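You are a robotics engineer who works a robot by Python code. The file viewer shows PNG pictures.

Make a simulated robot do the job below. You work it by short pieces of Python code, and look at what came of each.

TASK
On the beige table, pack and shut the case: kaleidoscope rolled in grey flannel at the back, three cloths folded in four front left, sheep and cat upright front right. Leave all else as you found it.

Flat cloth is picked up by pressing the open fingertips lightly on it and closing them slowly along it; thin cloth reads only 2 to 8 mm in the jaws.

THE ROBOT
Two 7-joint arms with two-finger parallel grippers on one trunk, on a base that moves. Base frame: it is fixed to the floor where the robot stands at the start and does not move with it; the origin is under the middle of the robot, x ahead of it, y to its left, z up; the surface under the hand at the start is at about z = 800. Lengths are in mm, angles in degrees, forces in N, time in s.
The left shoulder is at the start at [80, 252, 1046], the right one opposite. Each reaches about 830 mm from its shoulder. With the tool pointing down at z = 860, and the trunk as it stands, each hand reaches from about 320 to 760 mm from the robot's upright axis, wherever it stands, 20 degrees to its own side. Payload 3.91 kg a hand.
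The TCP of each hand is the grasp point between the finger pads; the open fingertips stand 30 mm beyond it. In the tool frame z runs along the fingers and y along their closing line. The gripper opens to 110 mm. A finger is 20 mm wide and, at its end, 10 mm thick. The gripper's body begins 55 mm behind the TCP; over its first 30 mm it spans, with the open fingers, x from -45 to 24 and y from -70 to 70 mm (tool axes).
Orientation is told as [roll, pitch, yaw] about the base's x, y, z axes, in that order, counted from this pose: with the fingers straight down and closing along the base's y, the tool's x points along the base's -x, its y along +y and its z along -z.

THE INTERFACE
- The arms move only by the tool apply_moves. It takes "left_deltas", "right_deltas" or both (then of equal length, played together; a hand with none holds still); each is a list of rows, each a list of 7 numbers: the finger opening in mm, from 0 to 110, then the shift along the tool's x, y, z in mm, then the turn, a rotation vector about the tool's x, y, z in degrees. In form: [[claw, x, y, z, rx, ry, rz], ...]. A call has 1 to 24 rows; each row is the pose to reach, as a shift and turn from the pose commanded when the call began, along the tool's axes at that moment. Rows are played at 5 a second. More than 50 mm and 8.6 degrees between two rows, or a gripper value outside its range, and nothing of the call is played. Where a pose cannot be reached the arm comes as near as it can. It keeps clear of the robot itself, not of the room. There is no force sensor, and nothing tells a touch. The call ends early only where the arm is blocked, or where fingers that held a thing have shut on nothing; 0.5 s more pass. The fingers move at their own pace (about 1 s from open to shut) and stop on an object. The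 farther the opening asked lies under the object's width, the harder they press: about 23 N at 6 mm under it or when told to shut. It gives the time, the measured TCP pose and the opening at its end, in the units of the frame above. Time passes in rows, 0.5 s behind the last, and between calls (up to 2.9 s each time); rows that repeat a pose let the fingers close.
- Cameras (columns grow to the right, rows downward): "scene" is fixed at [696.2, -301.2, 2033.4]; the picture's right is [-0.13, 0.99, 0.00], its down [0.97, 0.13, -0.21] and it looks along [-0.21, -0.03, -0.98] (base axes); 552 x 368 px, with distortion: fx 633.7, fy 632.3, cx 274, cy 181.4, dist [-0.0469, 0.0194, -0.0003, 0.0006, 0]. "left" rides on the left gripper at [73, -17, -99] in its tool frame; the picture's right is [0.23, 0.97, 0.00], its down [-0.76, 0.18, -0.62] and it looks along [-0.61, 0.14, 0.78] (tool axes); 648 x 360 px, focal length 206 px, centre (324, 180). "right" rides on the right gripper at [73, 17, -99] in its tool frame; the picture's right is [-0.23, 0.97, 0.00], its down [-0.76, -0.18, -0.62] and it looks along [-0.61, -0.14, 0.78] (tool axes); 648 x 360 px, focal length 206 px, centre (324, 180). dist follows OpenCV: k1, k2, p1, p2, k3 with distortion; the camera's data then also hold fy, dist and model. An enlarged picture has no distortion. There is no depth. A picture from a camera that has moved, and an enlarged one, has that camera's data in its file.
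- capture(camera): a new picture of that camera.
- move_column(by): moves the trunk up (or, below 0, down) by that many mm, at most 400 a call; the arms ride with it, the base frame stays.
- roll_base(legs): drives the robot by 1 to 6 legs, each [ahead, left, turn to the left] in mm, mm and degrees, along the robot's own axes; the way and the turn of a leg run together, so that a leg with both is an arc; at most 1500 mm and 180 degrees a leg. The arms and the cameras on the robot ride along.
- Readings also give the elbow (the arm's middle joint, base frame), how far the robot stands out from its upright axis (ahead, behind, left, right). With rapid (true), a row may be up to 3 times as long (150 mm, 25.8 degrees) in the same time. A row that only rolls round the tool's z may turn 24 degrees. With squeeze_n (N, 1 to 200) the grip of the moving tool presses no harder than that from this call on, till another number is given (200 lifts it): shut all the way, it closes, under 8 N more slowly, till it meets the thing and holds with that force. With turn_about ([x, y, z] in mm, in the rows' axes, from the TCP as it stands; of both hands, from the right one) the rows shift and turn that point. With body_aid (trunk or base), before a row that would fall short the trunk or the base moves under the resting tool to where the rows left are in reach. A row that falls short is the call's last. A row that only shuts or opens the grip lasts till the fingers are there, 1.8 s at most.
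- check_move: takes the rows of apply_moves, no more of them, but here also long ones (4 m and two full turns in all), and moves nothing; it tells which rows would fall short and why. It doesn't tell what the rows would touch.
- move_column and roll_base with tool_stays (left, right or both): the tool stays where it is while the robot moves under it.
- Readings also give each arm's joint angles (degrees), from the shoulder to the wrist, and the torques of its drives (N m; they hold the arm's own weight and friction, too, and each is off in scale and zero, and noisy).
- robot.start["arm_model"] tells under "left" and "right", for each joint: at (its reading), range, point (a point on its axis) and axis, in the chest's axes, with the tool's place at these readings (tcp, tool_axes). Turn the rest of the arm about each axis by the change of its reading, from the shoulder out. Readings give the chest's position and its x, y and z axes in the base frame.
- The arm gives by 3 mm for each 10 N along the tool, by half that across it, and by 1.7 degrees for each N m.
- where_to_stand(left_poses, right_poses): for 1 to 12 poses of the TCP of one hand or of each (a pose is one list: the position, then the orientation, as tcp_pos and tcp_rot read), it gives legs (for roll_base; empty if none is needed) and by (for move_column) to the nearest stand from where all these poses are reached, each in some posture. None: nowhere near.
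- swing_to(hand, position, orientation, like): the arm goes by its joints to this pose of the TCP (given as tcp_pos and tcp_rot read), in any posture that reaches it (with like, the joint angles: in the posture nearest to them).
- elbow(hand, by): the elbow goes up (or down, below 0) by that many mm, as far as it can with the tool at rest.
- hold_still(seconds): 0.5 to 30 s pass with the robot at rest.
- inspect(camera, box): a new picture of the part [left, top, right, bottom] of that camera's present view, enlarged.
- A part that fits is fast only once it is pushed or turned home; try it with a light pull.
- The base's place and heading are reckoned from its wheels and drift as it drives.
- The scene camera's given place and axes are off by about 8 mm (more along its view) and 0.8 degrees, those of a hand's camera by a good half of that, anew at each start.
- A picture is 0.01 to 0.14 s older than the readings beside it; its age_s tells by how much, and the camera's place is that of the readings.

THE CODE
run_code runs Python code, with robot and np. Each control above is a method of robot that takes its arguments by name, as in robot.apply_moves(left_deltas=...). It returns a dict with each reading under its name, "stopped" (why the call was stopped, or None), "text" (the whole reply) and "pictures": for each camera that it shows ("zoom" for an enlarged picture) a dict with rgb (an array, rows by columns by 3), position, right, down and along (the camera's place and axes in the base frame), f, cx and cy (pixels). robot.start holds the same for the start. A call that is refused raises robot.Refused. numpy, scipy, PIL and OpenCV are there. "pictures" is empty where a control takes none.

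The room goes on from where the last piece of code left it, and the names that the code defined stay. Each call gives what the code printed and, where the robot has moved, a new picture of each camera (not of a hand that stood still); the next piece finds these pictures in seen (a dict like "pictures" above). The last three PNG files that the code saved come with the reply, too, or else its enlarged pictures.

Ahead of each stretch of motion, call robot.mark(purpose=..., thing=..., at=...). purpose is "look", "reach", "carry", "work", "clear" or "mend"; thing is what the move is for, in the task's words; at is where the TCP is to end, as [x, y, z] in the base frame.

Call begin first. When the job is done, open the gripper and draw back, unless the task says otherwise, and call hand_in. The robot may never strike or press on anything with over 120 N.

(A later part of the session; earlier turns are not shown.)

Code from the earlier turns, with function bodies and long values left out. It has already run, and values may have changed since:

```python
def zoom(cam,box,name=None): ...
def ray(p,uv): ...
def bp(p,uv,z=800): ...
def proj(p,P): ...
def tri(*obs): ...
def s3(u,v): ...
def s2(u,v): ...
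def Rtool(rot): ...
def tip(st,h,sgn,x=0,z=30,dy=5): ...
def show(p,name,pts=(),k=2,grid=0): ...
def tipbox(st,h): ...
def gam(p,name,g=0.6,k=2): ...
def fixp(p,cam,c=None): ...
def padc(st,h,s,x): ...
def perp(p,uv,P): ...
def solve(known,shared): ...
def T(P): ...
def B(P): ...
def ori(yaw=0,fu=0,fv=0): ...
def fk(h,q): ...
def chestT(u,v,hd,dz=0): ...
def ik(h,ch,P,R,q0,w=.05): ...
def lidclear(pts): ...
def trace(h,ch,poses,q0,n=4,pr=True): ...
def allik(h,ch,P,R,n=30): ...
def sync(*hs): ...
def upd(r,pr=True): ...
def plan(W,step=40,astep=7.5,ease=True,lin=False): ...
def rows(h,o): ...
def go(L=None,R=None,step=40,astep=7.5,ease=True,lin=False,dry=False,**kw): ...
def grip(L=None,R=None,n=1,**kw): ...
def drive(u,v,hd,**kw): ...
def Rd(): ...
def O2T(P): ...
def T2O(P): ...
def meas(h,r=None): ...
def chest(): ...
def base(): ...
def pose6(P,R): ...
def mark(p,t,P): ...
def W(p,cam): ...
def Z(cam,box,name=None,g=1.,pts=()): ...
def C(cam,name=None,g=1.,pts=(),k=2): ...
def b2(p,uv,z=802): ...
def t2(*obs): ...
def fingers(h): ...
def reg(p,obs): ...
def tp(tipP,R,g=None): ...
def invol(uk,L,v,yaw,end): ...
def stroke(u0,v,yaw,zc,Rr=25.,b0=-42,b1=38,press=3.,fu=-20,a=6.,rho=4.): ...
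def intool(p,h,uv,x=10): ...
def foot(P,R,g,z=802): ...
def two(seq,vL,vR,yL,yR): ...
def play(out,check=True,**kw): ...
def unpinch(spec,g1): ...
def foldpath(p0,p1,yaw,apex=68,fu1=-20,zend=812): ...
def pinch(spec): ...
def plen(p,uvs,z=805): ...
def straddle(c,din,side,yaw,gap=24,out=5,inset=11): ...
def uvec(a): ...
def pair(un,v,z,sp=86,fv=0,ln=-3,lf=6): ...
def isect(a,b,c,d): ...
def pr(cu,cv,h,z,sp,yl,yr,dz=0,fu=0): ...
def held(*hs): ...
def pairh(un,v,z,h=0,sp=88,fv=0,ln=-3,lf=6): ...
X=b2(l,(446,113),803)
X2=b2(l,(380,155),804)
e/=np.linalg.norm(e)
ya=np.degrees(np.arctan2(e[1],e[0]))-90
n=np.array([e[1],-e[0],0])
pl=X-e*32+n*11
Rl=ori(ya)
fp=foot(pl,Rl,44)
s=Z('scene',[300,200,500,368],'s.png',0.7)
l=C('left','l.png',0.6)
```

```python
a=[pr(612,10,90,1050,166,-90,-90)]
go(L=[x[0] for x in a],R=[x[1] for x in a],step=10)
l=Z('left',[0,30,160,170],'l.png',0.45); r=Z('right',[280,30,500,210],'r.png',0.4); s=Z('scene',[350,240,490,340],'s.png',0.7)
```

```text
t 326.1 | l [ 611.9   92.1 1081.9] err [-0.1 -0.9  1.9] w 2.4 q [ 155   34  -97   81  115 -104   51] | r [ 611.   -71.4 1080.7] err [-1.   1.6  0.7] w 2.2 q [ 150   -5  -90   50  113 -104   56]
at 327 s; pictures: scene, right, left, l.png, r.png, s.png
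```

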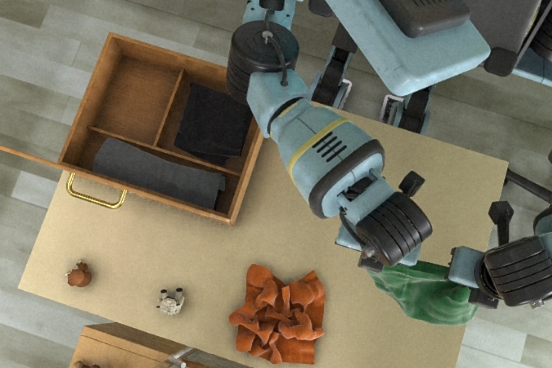

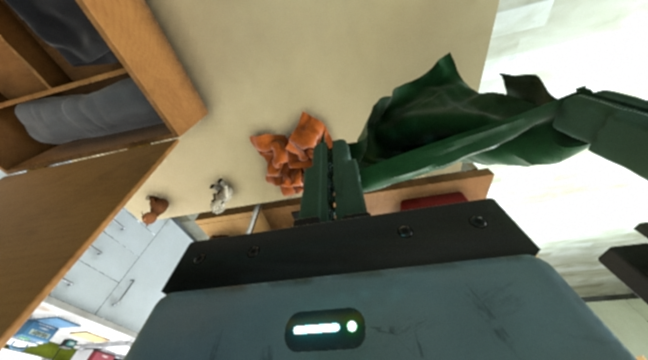

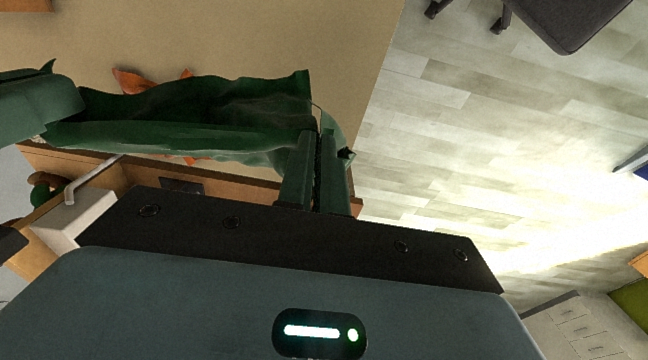

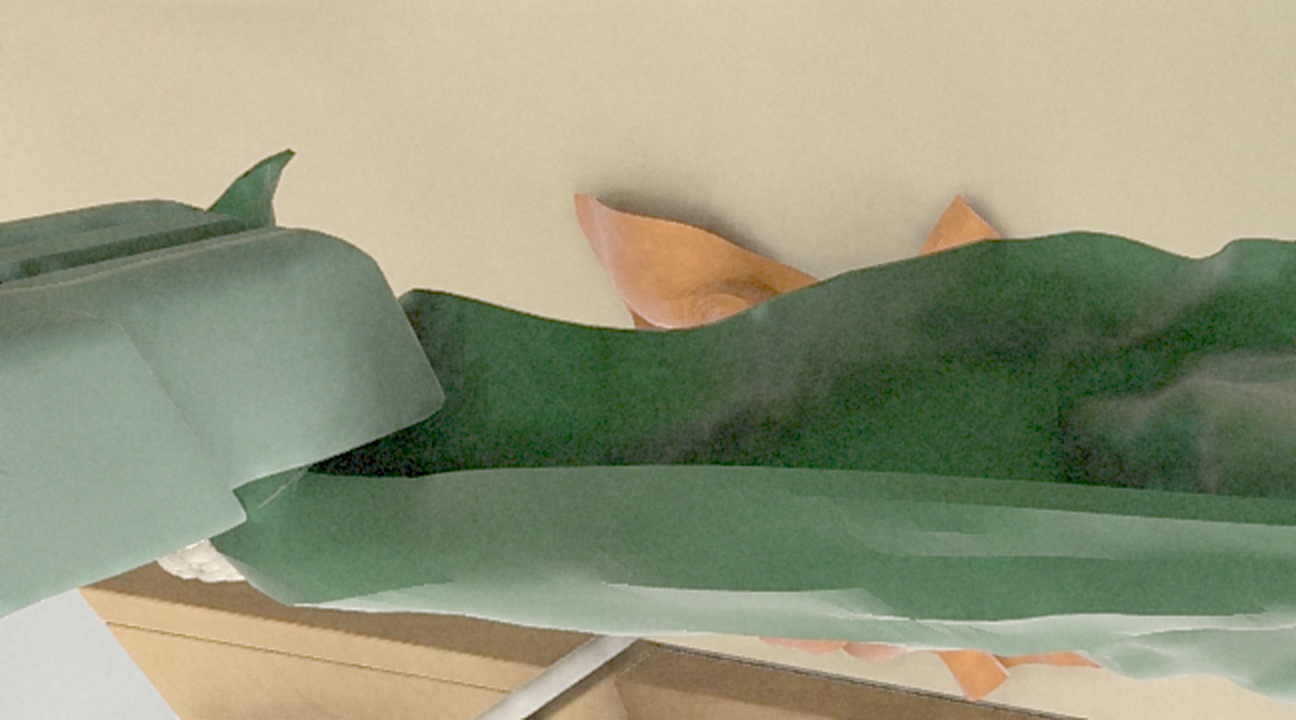

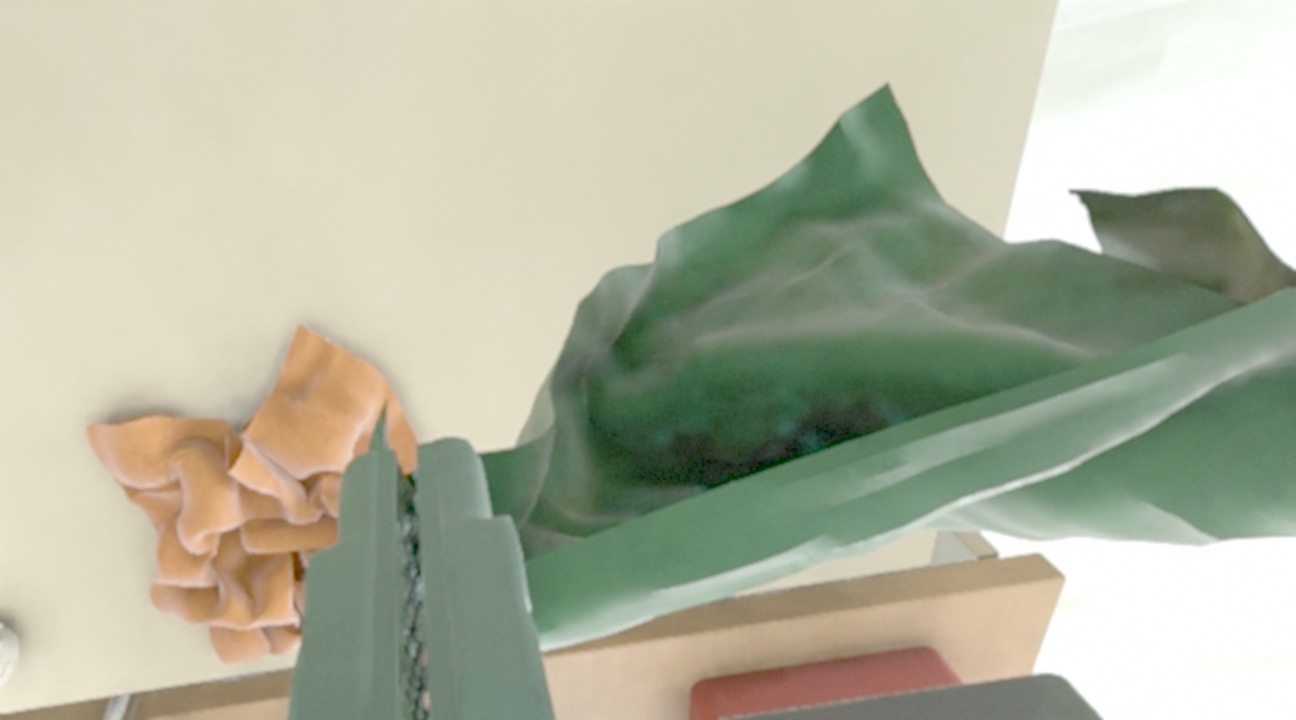

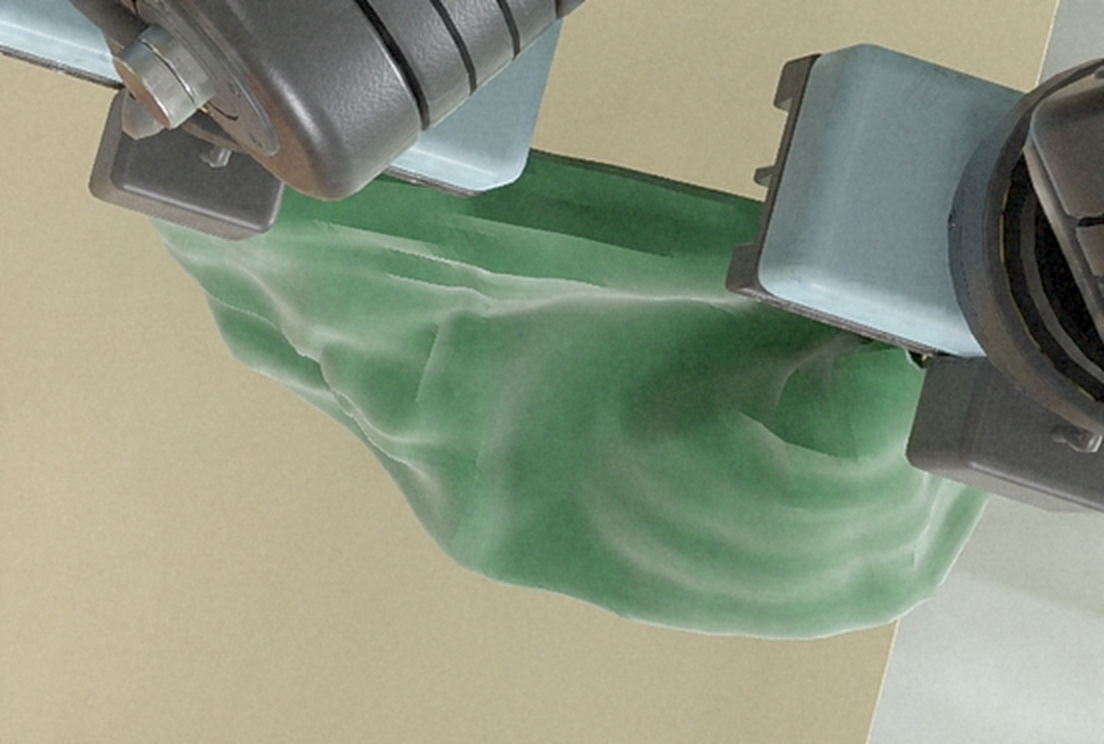

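```python
mark('mend','green cloth',[625,90,842])
a=[pr(490,10,90,1052,160,-90,-90,0,6),pr(398,10,90,1048,160,-90,-90,0,17),pr(382,10,90,1026,160,-90,-90,0,19),pr(410,10,90,997,160,-90,-90,0,16),pr(515,10,90,902,160,-90,-90,0,9),pr(605,10,90,828,160,-90,-90,0,6),pr(624,10,90,815,160,-90,-90,0,6)]
go(L=[x[0] for x in a],R=[x[1] for x in a],step=[35,30,15,20,25,25,15])
s=Z('scene',[290,120,500,330],'s.png',0.7); l=C('left','l.png',0.55); r=C('right','r.png',0.6)
```

```text
right hand would fall short: row 6, 7, 8, 9 (row 6: the arm would meet the robot's body; short by 16.0 mm and 2.0 degrees; another posture of the arm reaches the last pose; with body_aid the robot looks for a place from which the rows are in reach)
Traceback (most recent call last):
  File "code155", line 3, in <module>
    go(L=[x[0] for x in a],R=[x[1] for x in a],step=[35,30,15,20,25,25,15])
    ~~^^^^^^^^^^^^^^^^^^^^^^^^^^^^^^^^^^^^^^^^^^^^^^^^^^^^^^^^^^^^^^^^^^^^^
  File "code16", line 70, in go
    return play(out,**kw)
  File "code62", line 9, in play
    if 'every row is in reach' not in t: print(t); raise RuntimeError('not in reach')
                                                   ^^^^^^^^^^^^^^^^^^^^^^^^^^^^^^^^^^
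RuntimeError: not in reach
at 327 s; pictures: scene
```

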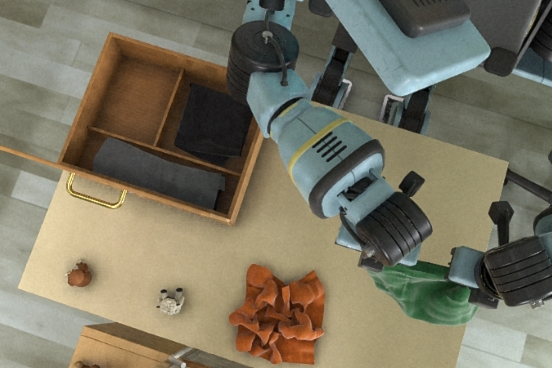

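```python
a=[pr(500,10,90,1050,160,-90,-90,0,10),pr(418,10,90,1040,160,-90,-90,0,24),pr(402,10,90,1022,160,-90,-90,0,26),pr(428,10,90,995,160,-90,-90,0,21),pr(530,10,90,902,160,-90,-90,0,10),pr(618,10,90,828,160,-90,-90,0,6),pr(634,10,90,815,160,-90,-90,0,6)]
go(L=[x[0] for x in a],R=[x[1] for x in a],step=[35,30,15,20,25,25,15])
s=Z('scene',[290,120,500,330],'s.png',0.7); l=C('left','l.png',0.55); r=C('right','r.png',0.6)
```

```text
t 331.7 | l [637.5  89.4 846.1] err [ 0.4 -0.6  1.3] w 2.4 q [ 135   34 -107   85  104  -84   50] | r [637. -70. 845.] err [-0.1  0.   0.2] w 1.9 q [ 129   -4 -100   54  105  -88   55]
at 332 s; pictures: scene, right, left, s.png, l.png, r.png
```

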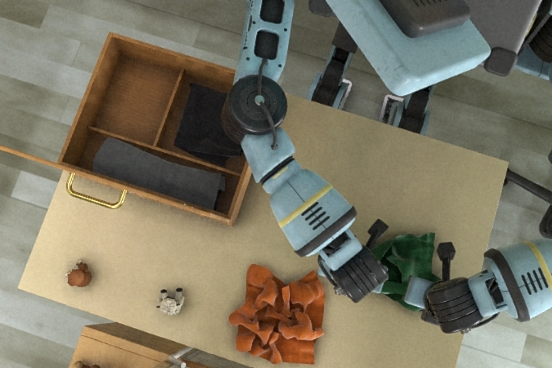

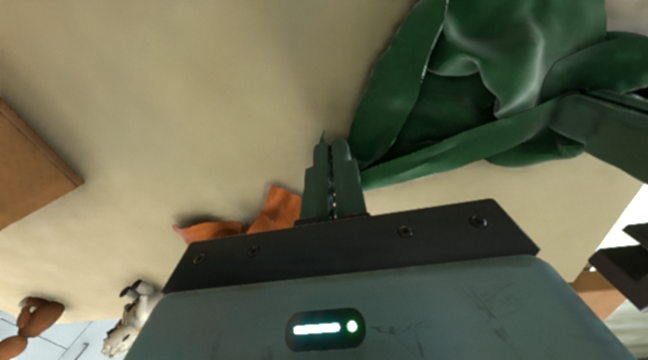

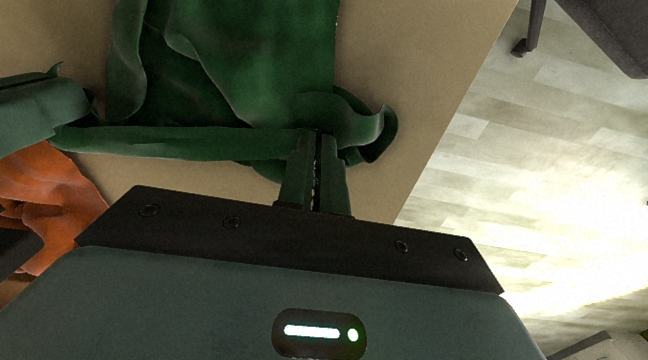

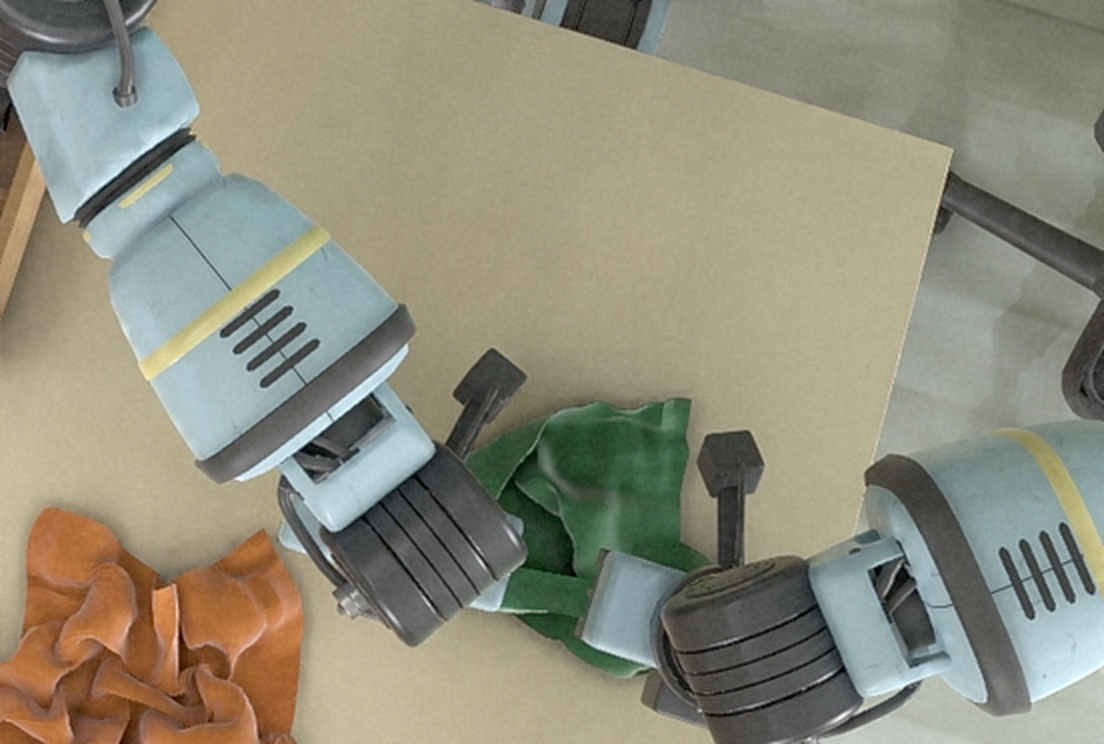

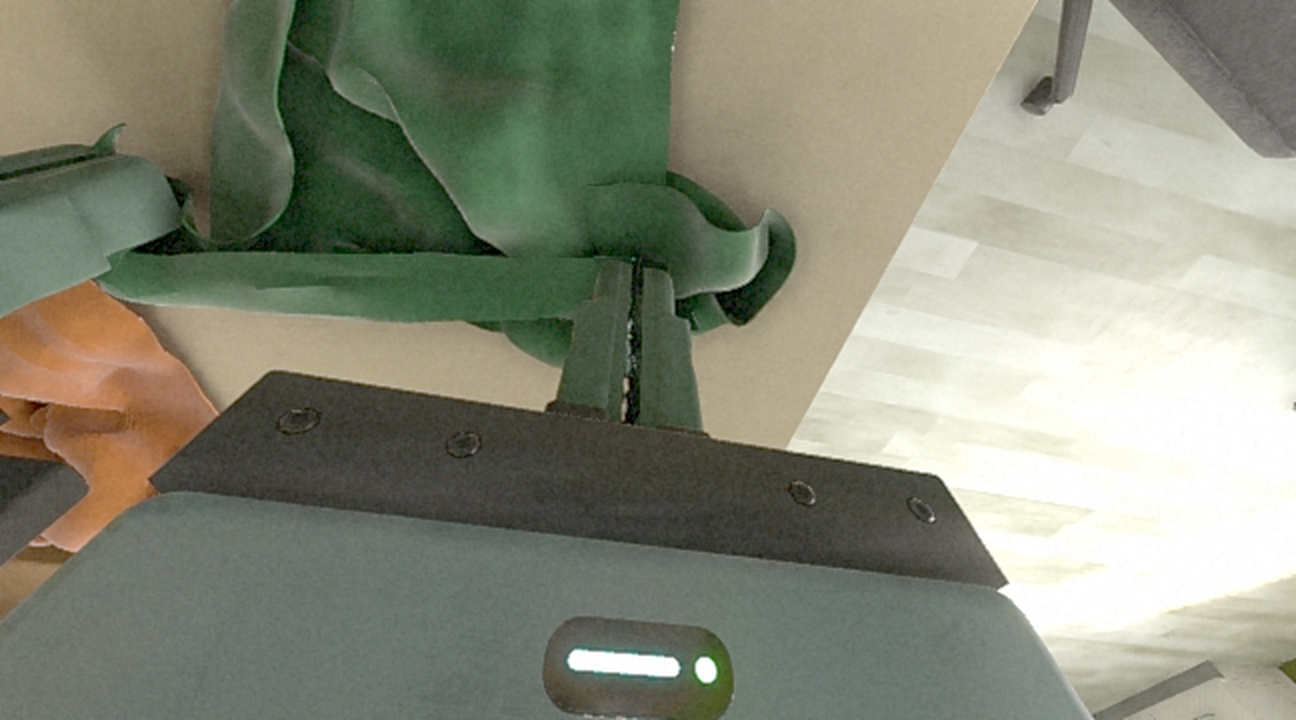

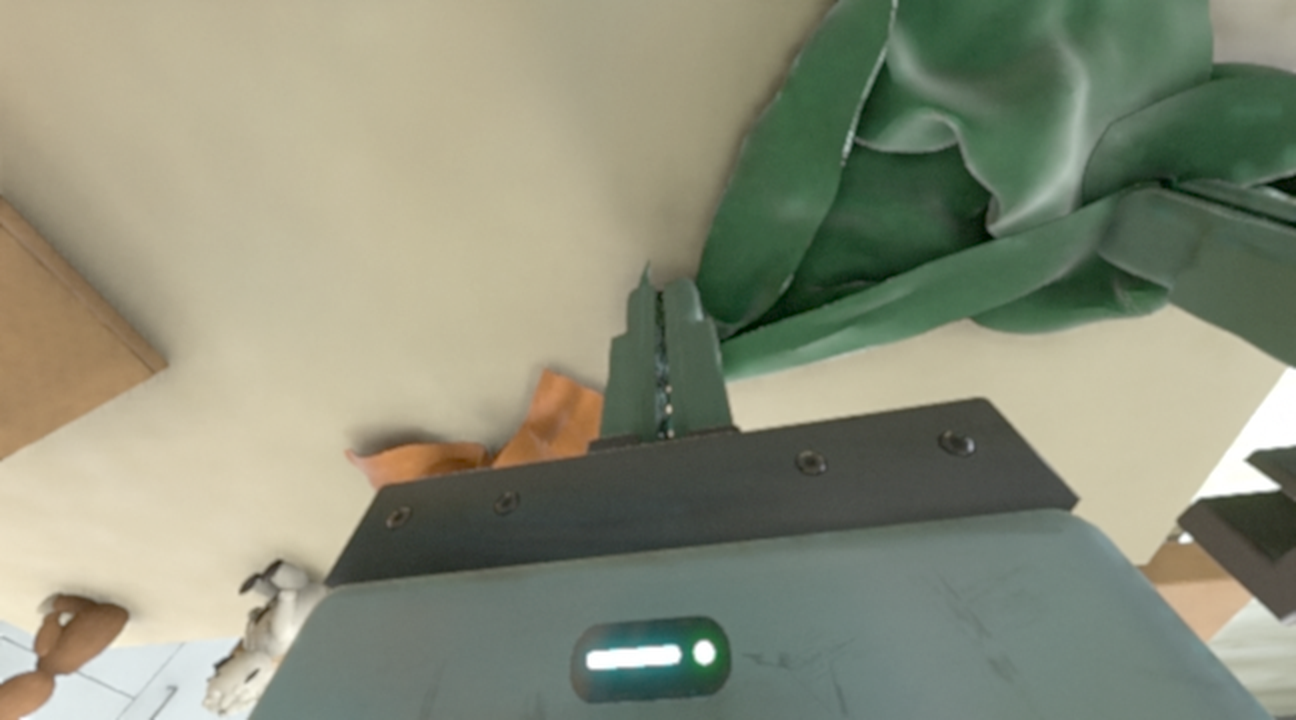

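```python
X=b2(s,(690,398),806); print(X,b2(s,(680,520),804),b2(s,(600,403),806))
mark('mend','green cloth',X+[10,-22,70])
grip(L=30,R=30)
go(L=[tp([634,90,850],ori(0,4),32),tp([570,65,865],ori(8),34),tp([X[0]+12,X[1]-22,845],ori(10),34)],R=[tp([634,-72,850],ori(0,4),32),tp([570,-130,885],ori(0),40),tp([500,-190,900],ori(0),40)],step=[20,30,30])
l=C('left','l.png',0.55); r=C('right','r.png',0.6); s=Z('scene',[330,200,480,330],'s.png',0.7)
```

```text
[514.3  79.1 806. ] [580.4  92.1 804. ] [532.4  32.5 806. ]
t 336.9 | l [636.9  90.2 844.8] err [-0.2  0.2 -0. ] w 30.2 q [ 134   34 -107   85  104  -84   50] | r [637.1 -70.5 845.1] err [-0.  -0.5  0.3] w 30.0 q [ 129   -4 -100   54  105  -88   55]
t 339.4 | l [526.5  57.2 875.5] err [0.2 0.1 0.5] w 34.3 q [ 143   41 -107  116  101  -80   84] | r [ 500.1 -190.5  930.1] err [ 0.1 -0.5  0.1] w 40.0 q [144  28 -98 111 107 -85  80]
at 339 s; pictures: scene, right, left, l.png, r.png, s.png
```

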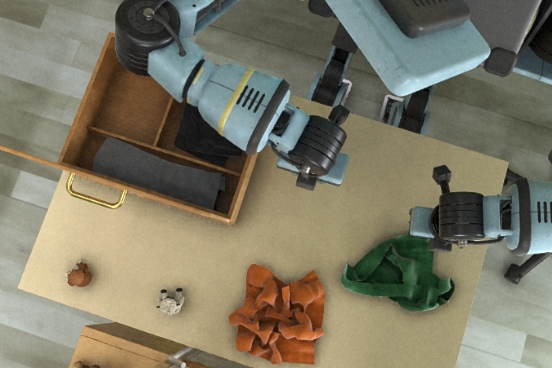

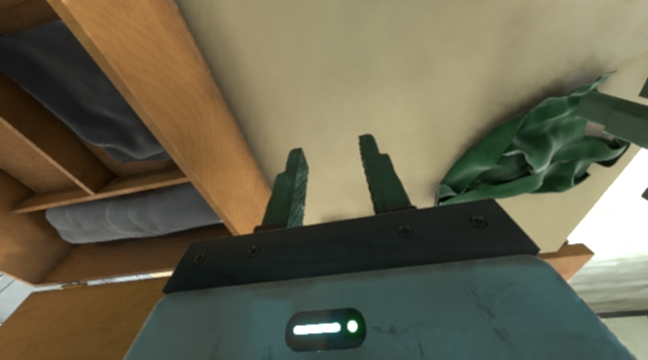

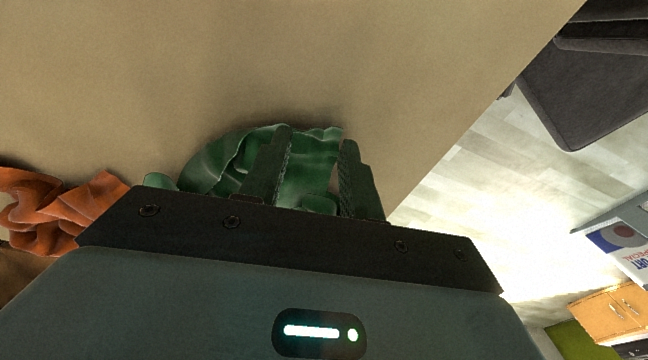

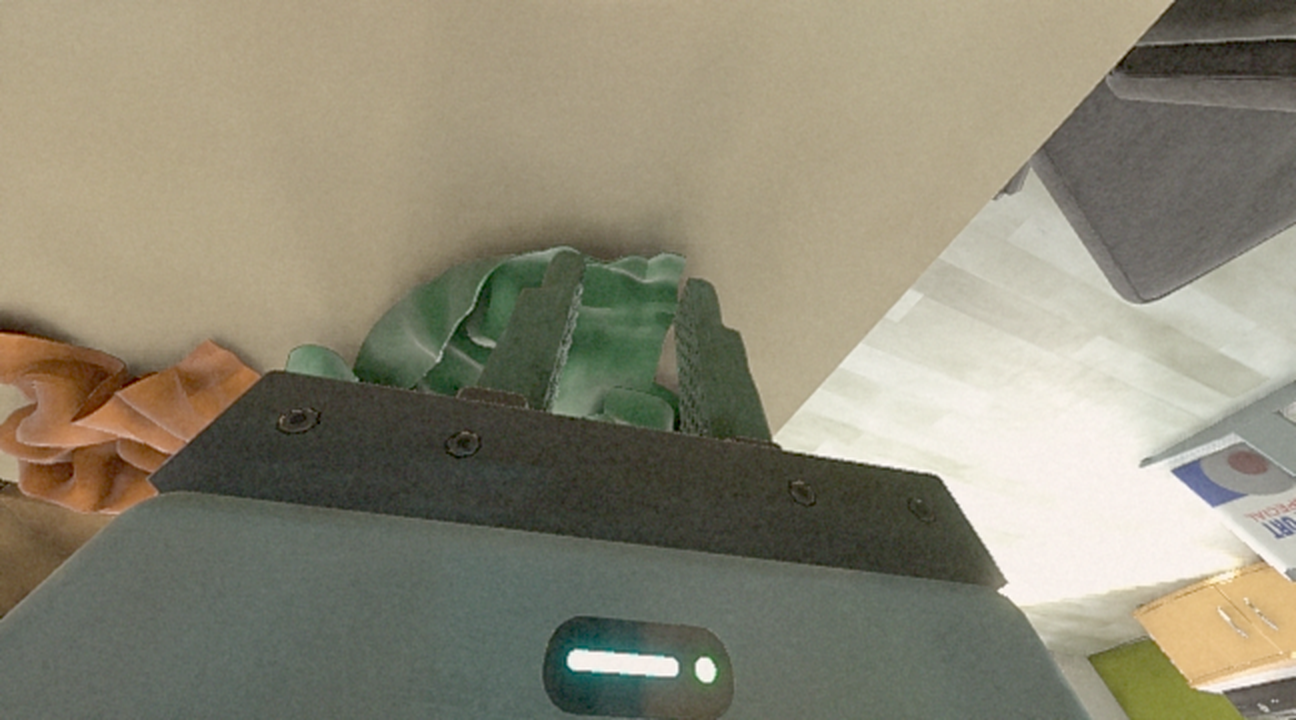

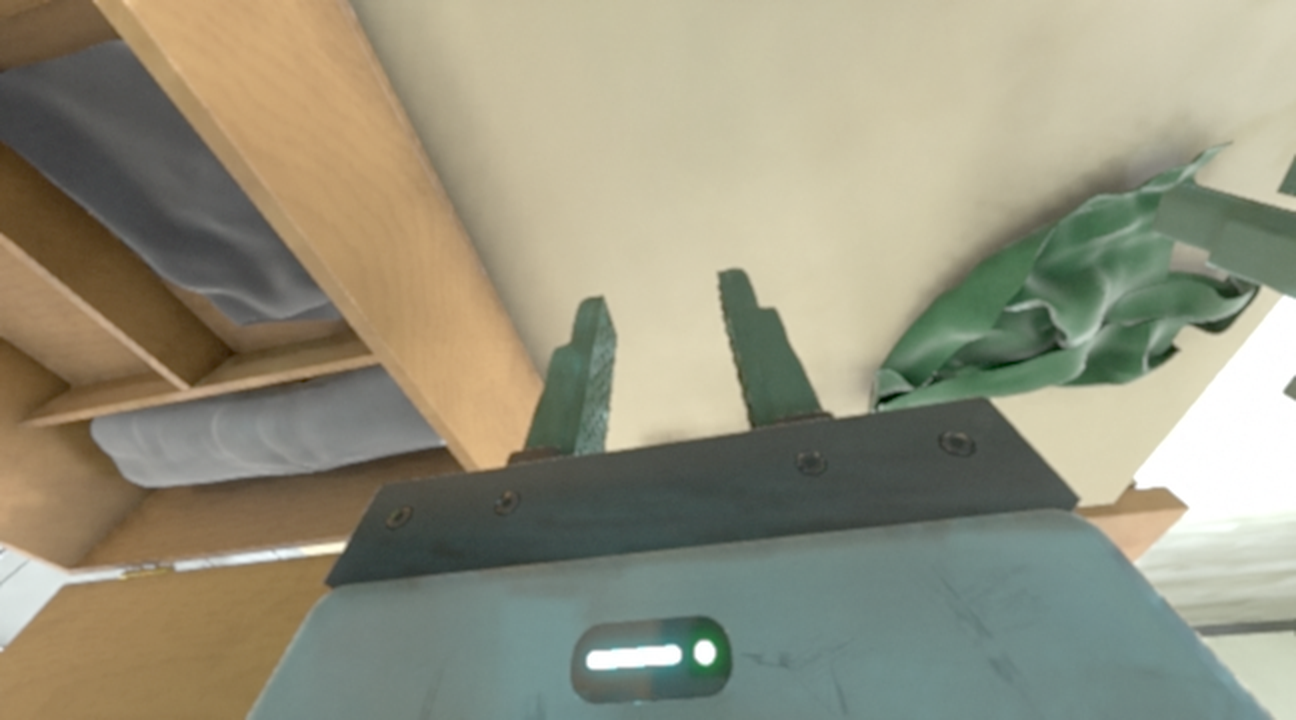

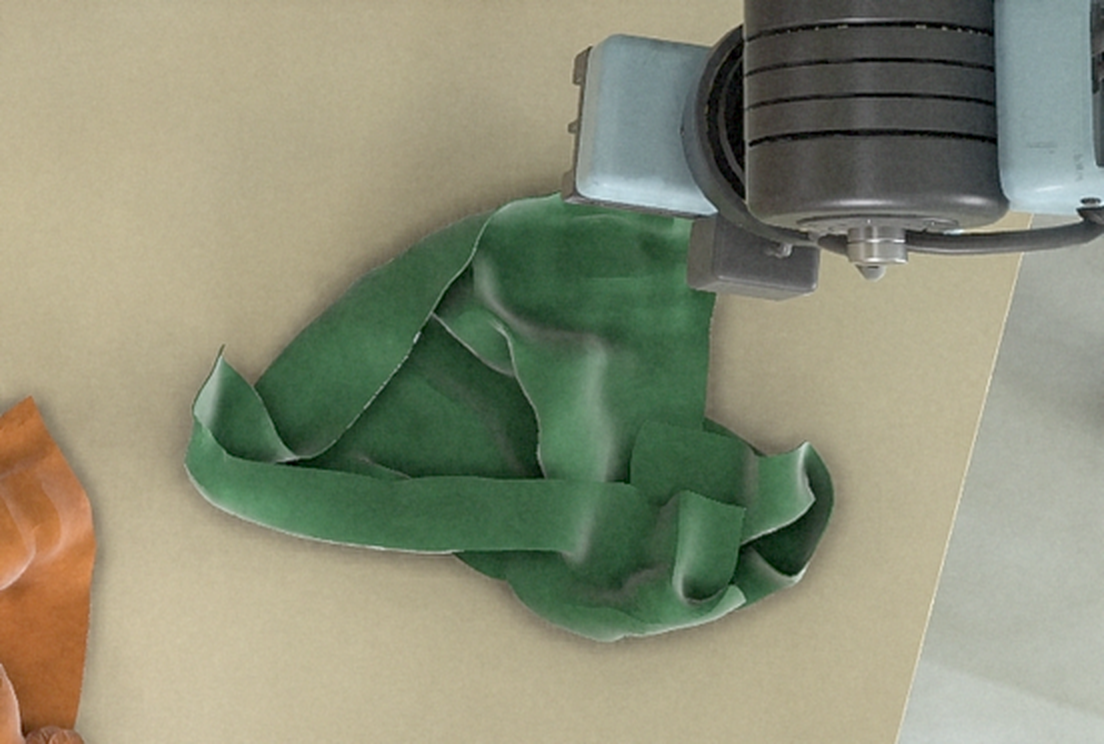

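```python
print('C2 tip',t2((s,(222,346)),(r,(879,371))),t2((s,(222,346)),(l,(289,350))))
print('N',t2((l,(685,256)),(r,(1232,143))))
for uv in [(650,262),(620,258),(585,263),(560,247),(500,262)]: print(uv,b2(l,uv,806).round(0))
for uv in [(193,410),(186,465),(225,455),(295,460),(255,388)]: print(uv,b2(s,uv,812).round(0))
lz=Z('left',[130,150,250,200],'l.png',0.5); rz=Z('right',[425,160,505,215],'r.png',0.5)
```

```text
C2 tip (array([622.1, -69.5, 825.7]), [1.0, 1.0]) (array([621.9, -69.3, 829.7]), [0.4, 0.4])
N (array([518.2,  74.7, 820.9]), [1.1, 1.1])
(650, 262) [531.  66. 806.]
(620, 258) [535.  53. 806.]
(585, 263) [543.  39. 806.]
(560, 247) [540.  27. 806.]
(500, 262) [557.   5. 806.]
(193, 410) [644. -70. 812.]
(186, 465) [662. -67. 812.]
(225, 455) [655. -56. 812.]
(295, 460) [649. -33. 812.]
(255, 388) [630. -53. 812.]
at 339 s; pictures: l.png, r.png
```

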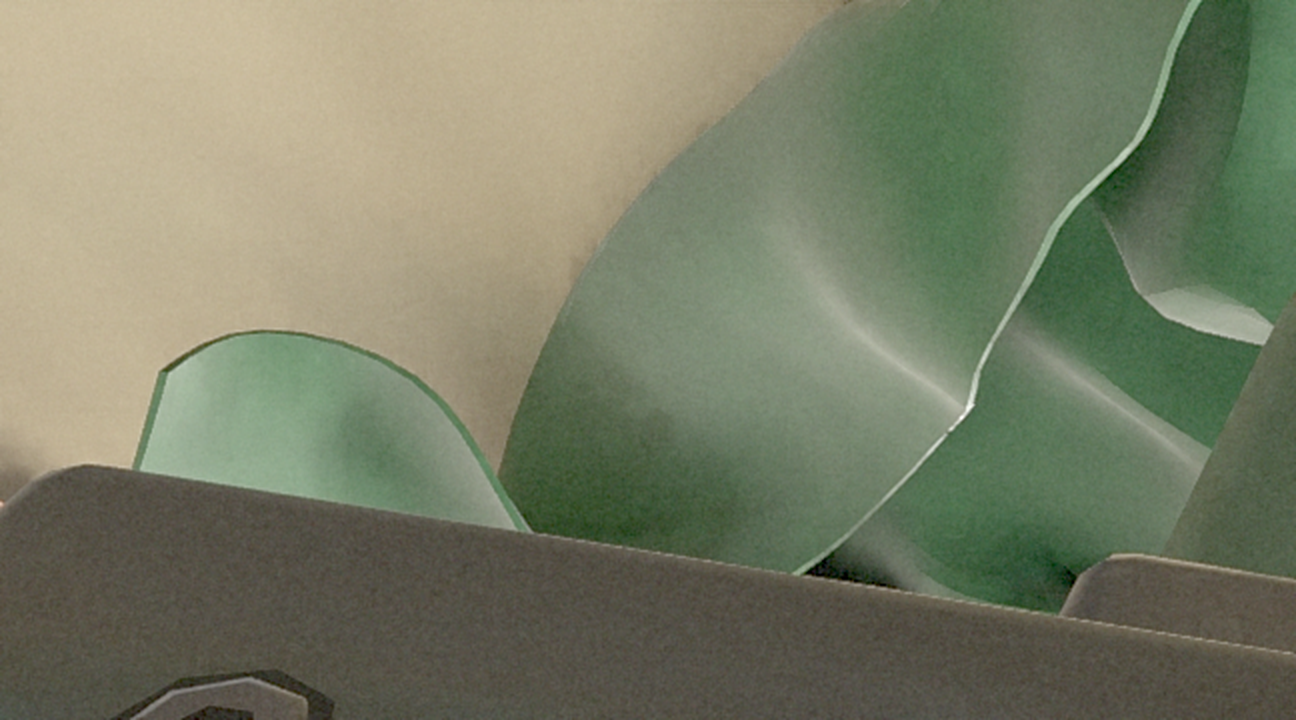

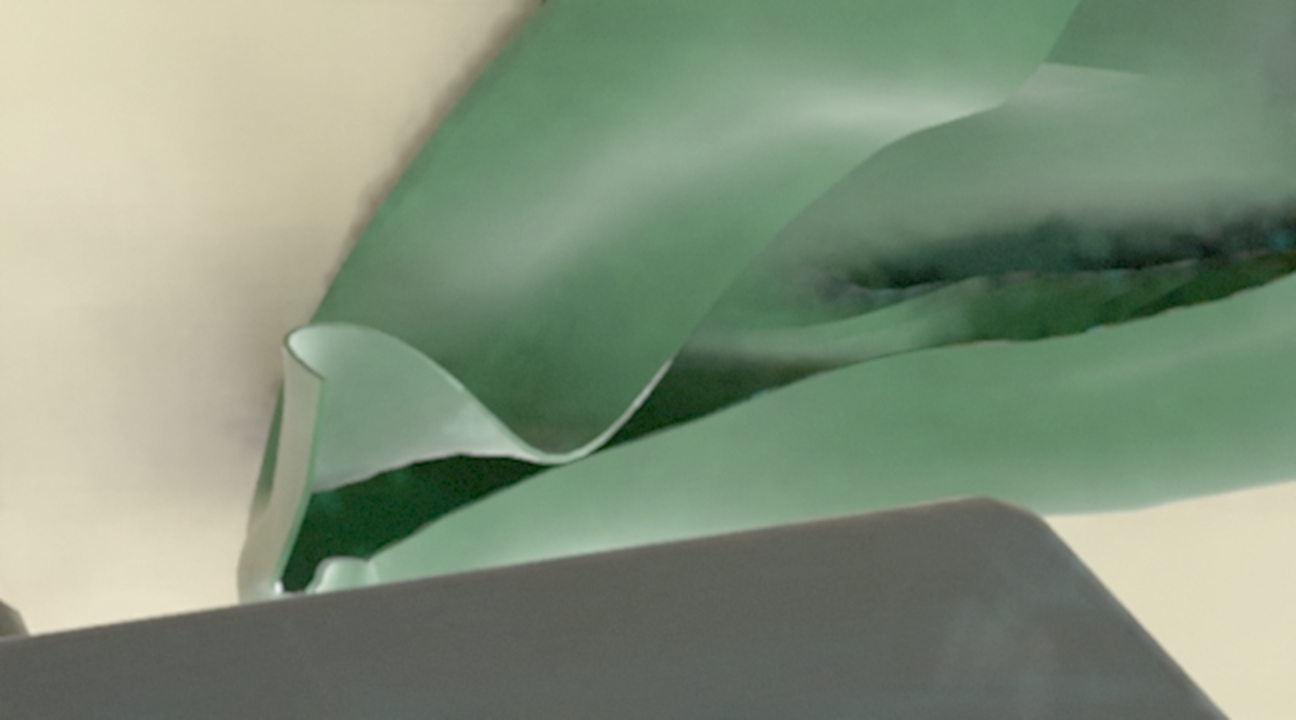

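```python
pl=np.array([528,56,801.0]); Rl=ori(14); pr_=np.array([626,-66,816]); Rr=ori(0)
mark('mend','green cloth',pl+[0,0,30])
go(L=[tp([528,56,842],ori(12),34),tp(pl+[0,0,30],Rl,34),tp(pl+[0,0,10],Rl),tp(pl,Rl)],R=[tp([590,-95,875],Rr,27),tp(pr_+[0,0,26],Rr,27),tp(pr_+[0,0,8],Rr),tp(pr_,Rr)],step=[35,25,14,6])
pinch({'left':[0,0,0],'right':[0,0,0]})
if held('left'):
    go(L=[tp([530,58,822],Rl),tp([560,75,890],ori(8))],R=[tp([626,-67,830],Rr),tp([625,-80,890],Rr)],step=[12,25])
l=C('left','l.png',0.55); r=C('right','r.png',0.6); s=Z('scene',[320,200,490,340],'s.png',0.7)
```

```text
t 341.9 | l [528.1  56.1 833.1] err [0.1 0.1 2.1] w 34.3 q [ 138   40 -109  116   96  -76   89] | r [626.1 -65.8 846.2] err [0.1 0.2 0.2] w 27.0 q [ 131   -1 -101   65  101  -83   63]
t 349.4 | l [528.6  55.3 833. ] err [ 0.6 -0.7  2. ] w 2.4 q [ 138   40 -109  115   96  -76   89] | r [625.9 -65.8 846.4] err [-0.1  0.2  0.4] w 1.6 q [ 132   -2 -103   65  103  -82   63]
t 351.1 | l [560.   75.  920.1] err [0.  0.  0.1] w 2.4 q [ 146   41 -105  108  106  -85   74] | r [625.3 -80.4 920.5] err [ 0.3 -0.4  0.5] w 1.6 q [138   1 -98  66 106 -88  62]
at 351 s; pictures: scene, right, left, l.png, r.png, s.png
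```

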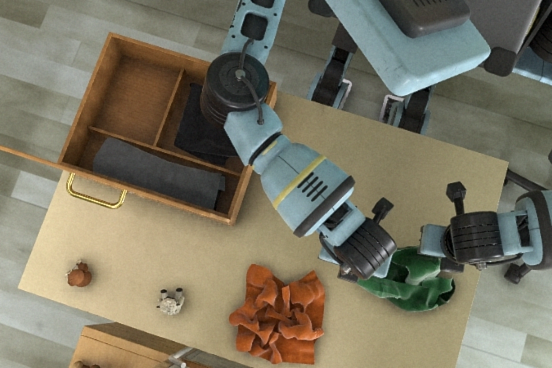

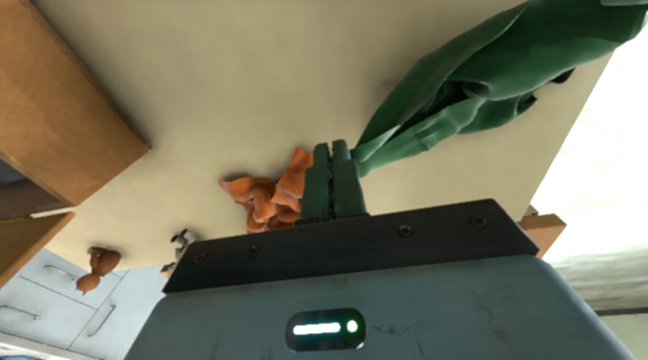

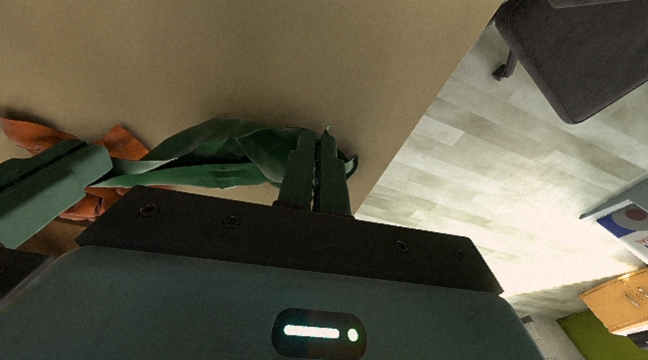

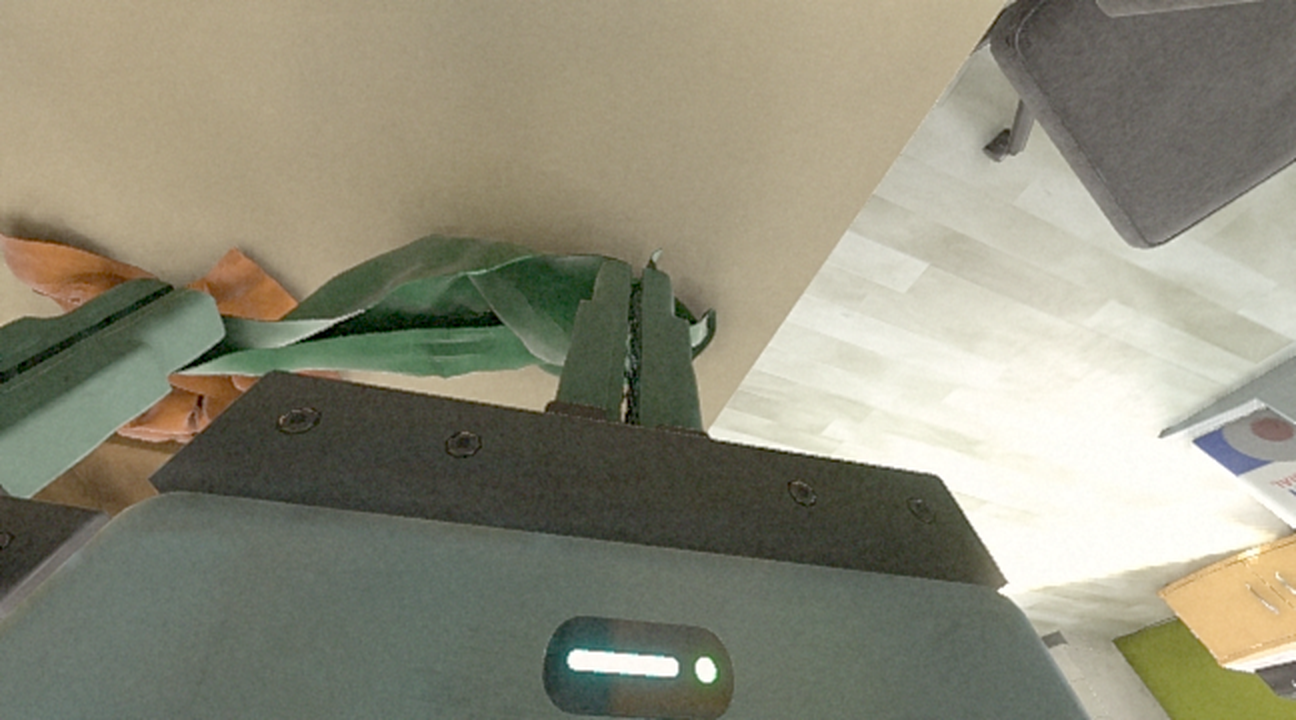

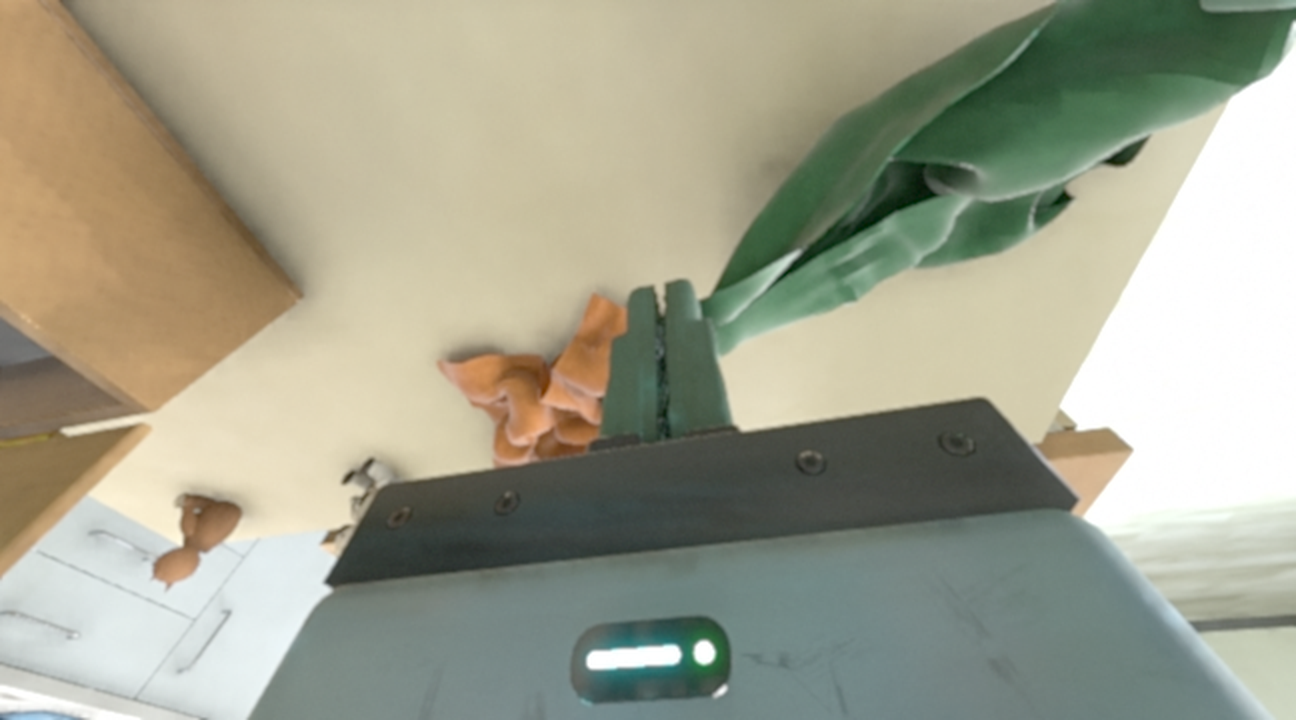

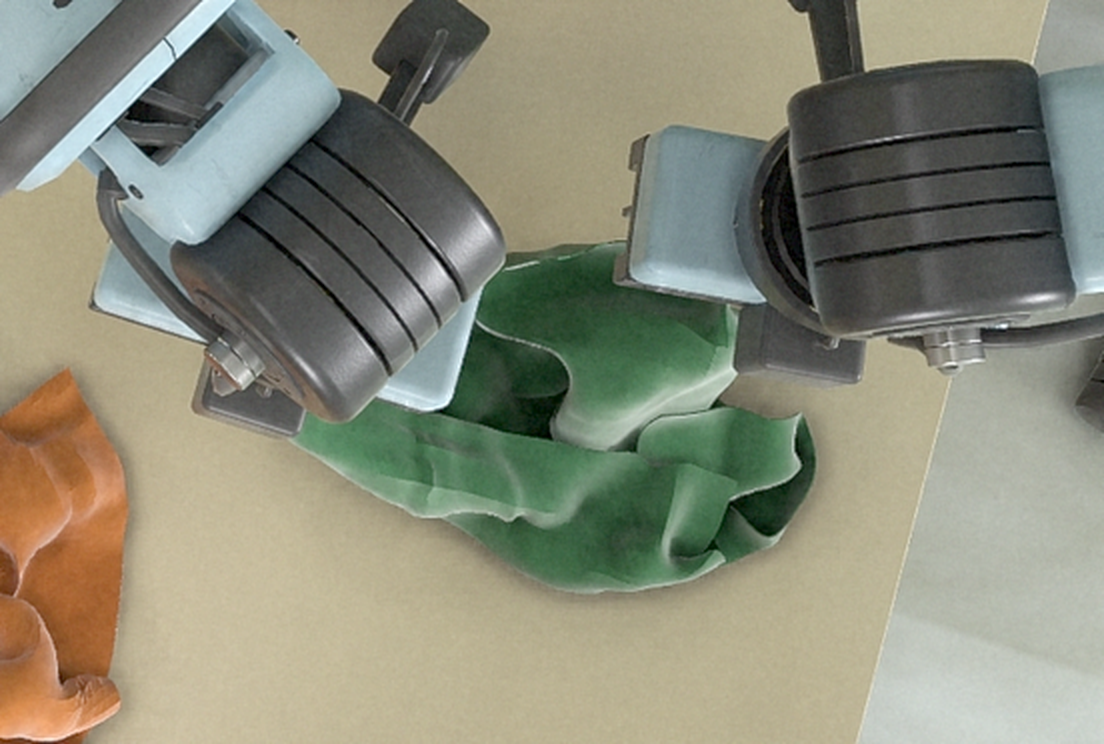

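```python
a=[pr(610,5,98,975,178,-93,-98),pr(620,12,90,1058,184,-90,-90)]
go(L=[x[0] for x in a],R=[x[1] for x in a],step=30)
l=C('left','l.png',0.5); r=C('right','r.png',0.5); s=Z('scene',[320,220,500,360],'s.png',0.7)
```

```text
t 353.3 | l [ 620.1  104.1 1089. ] err [0.1 0.1 1. ] w 2.4 q [ 156   34  -98   79  114 -105   48] | r [ 619.9  -80.9 1088.7] err [-0.1 -0.9  0.7] w 1.6 q [ 151   -5  -90   47  112 -106   54]
at 354 s; pictures: scene, right, left, l.png, r.png, s.png
```

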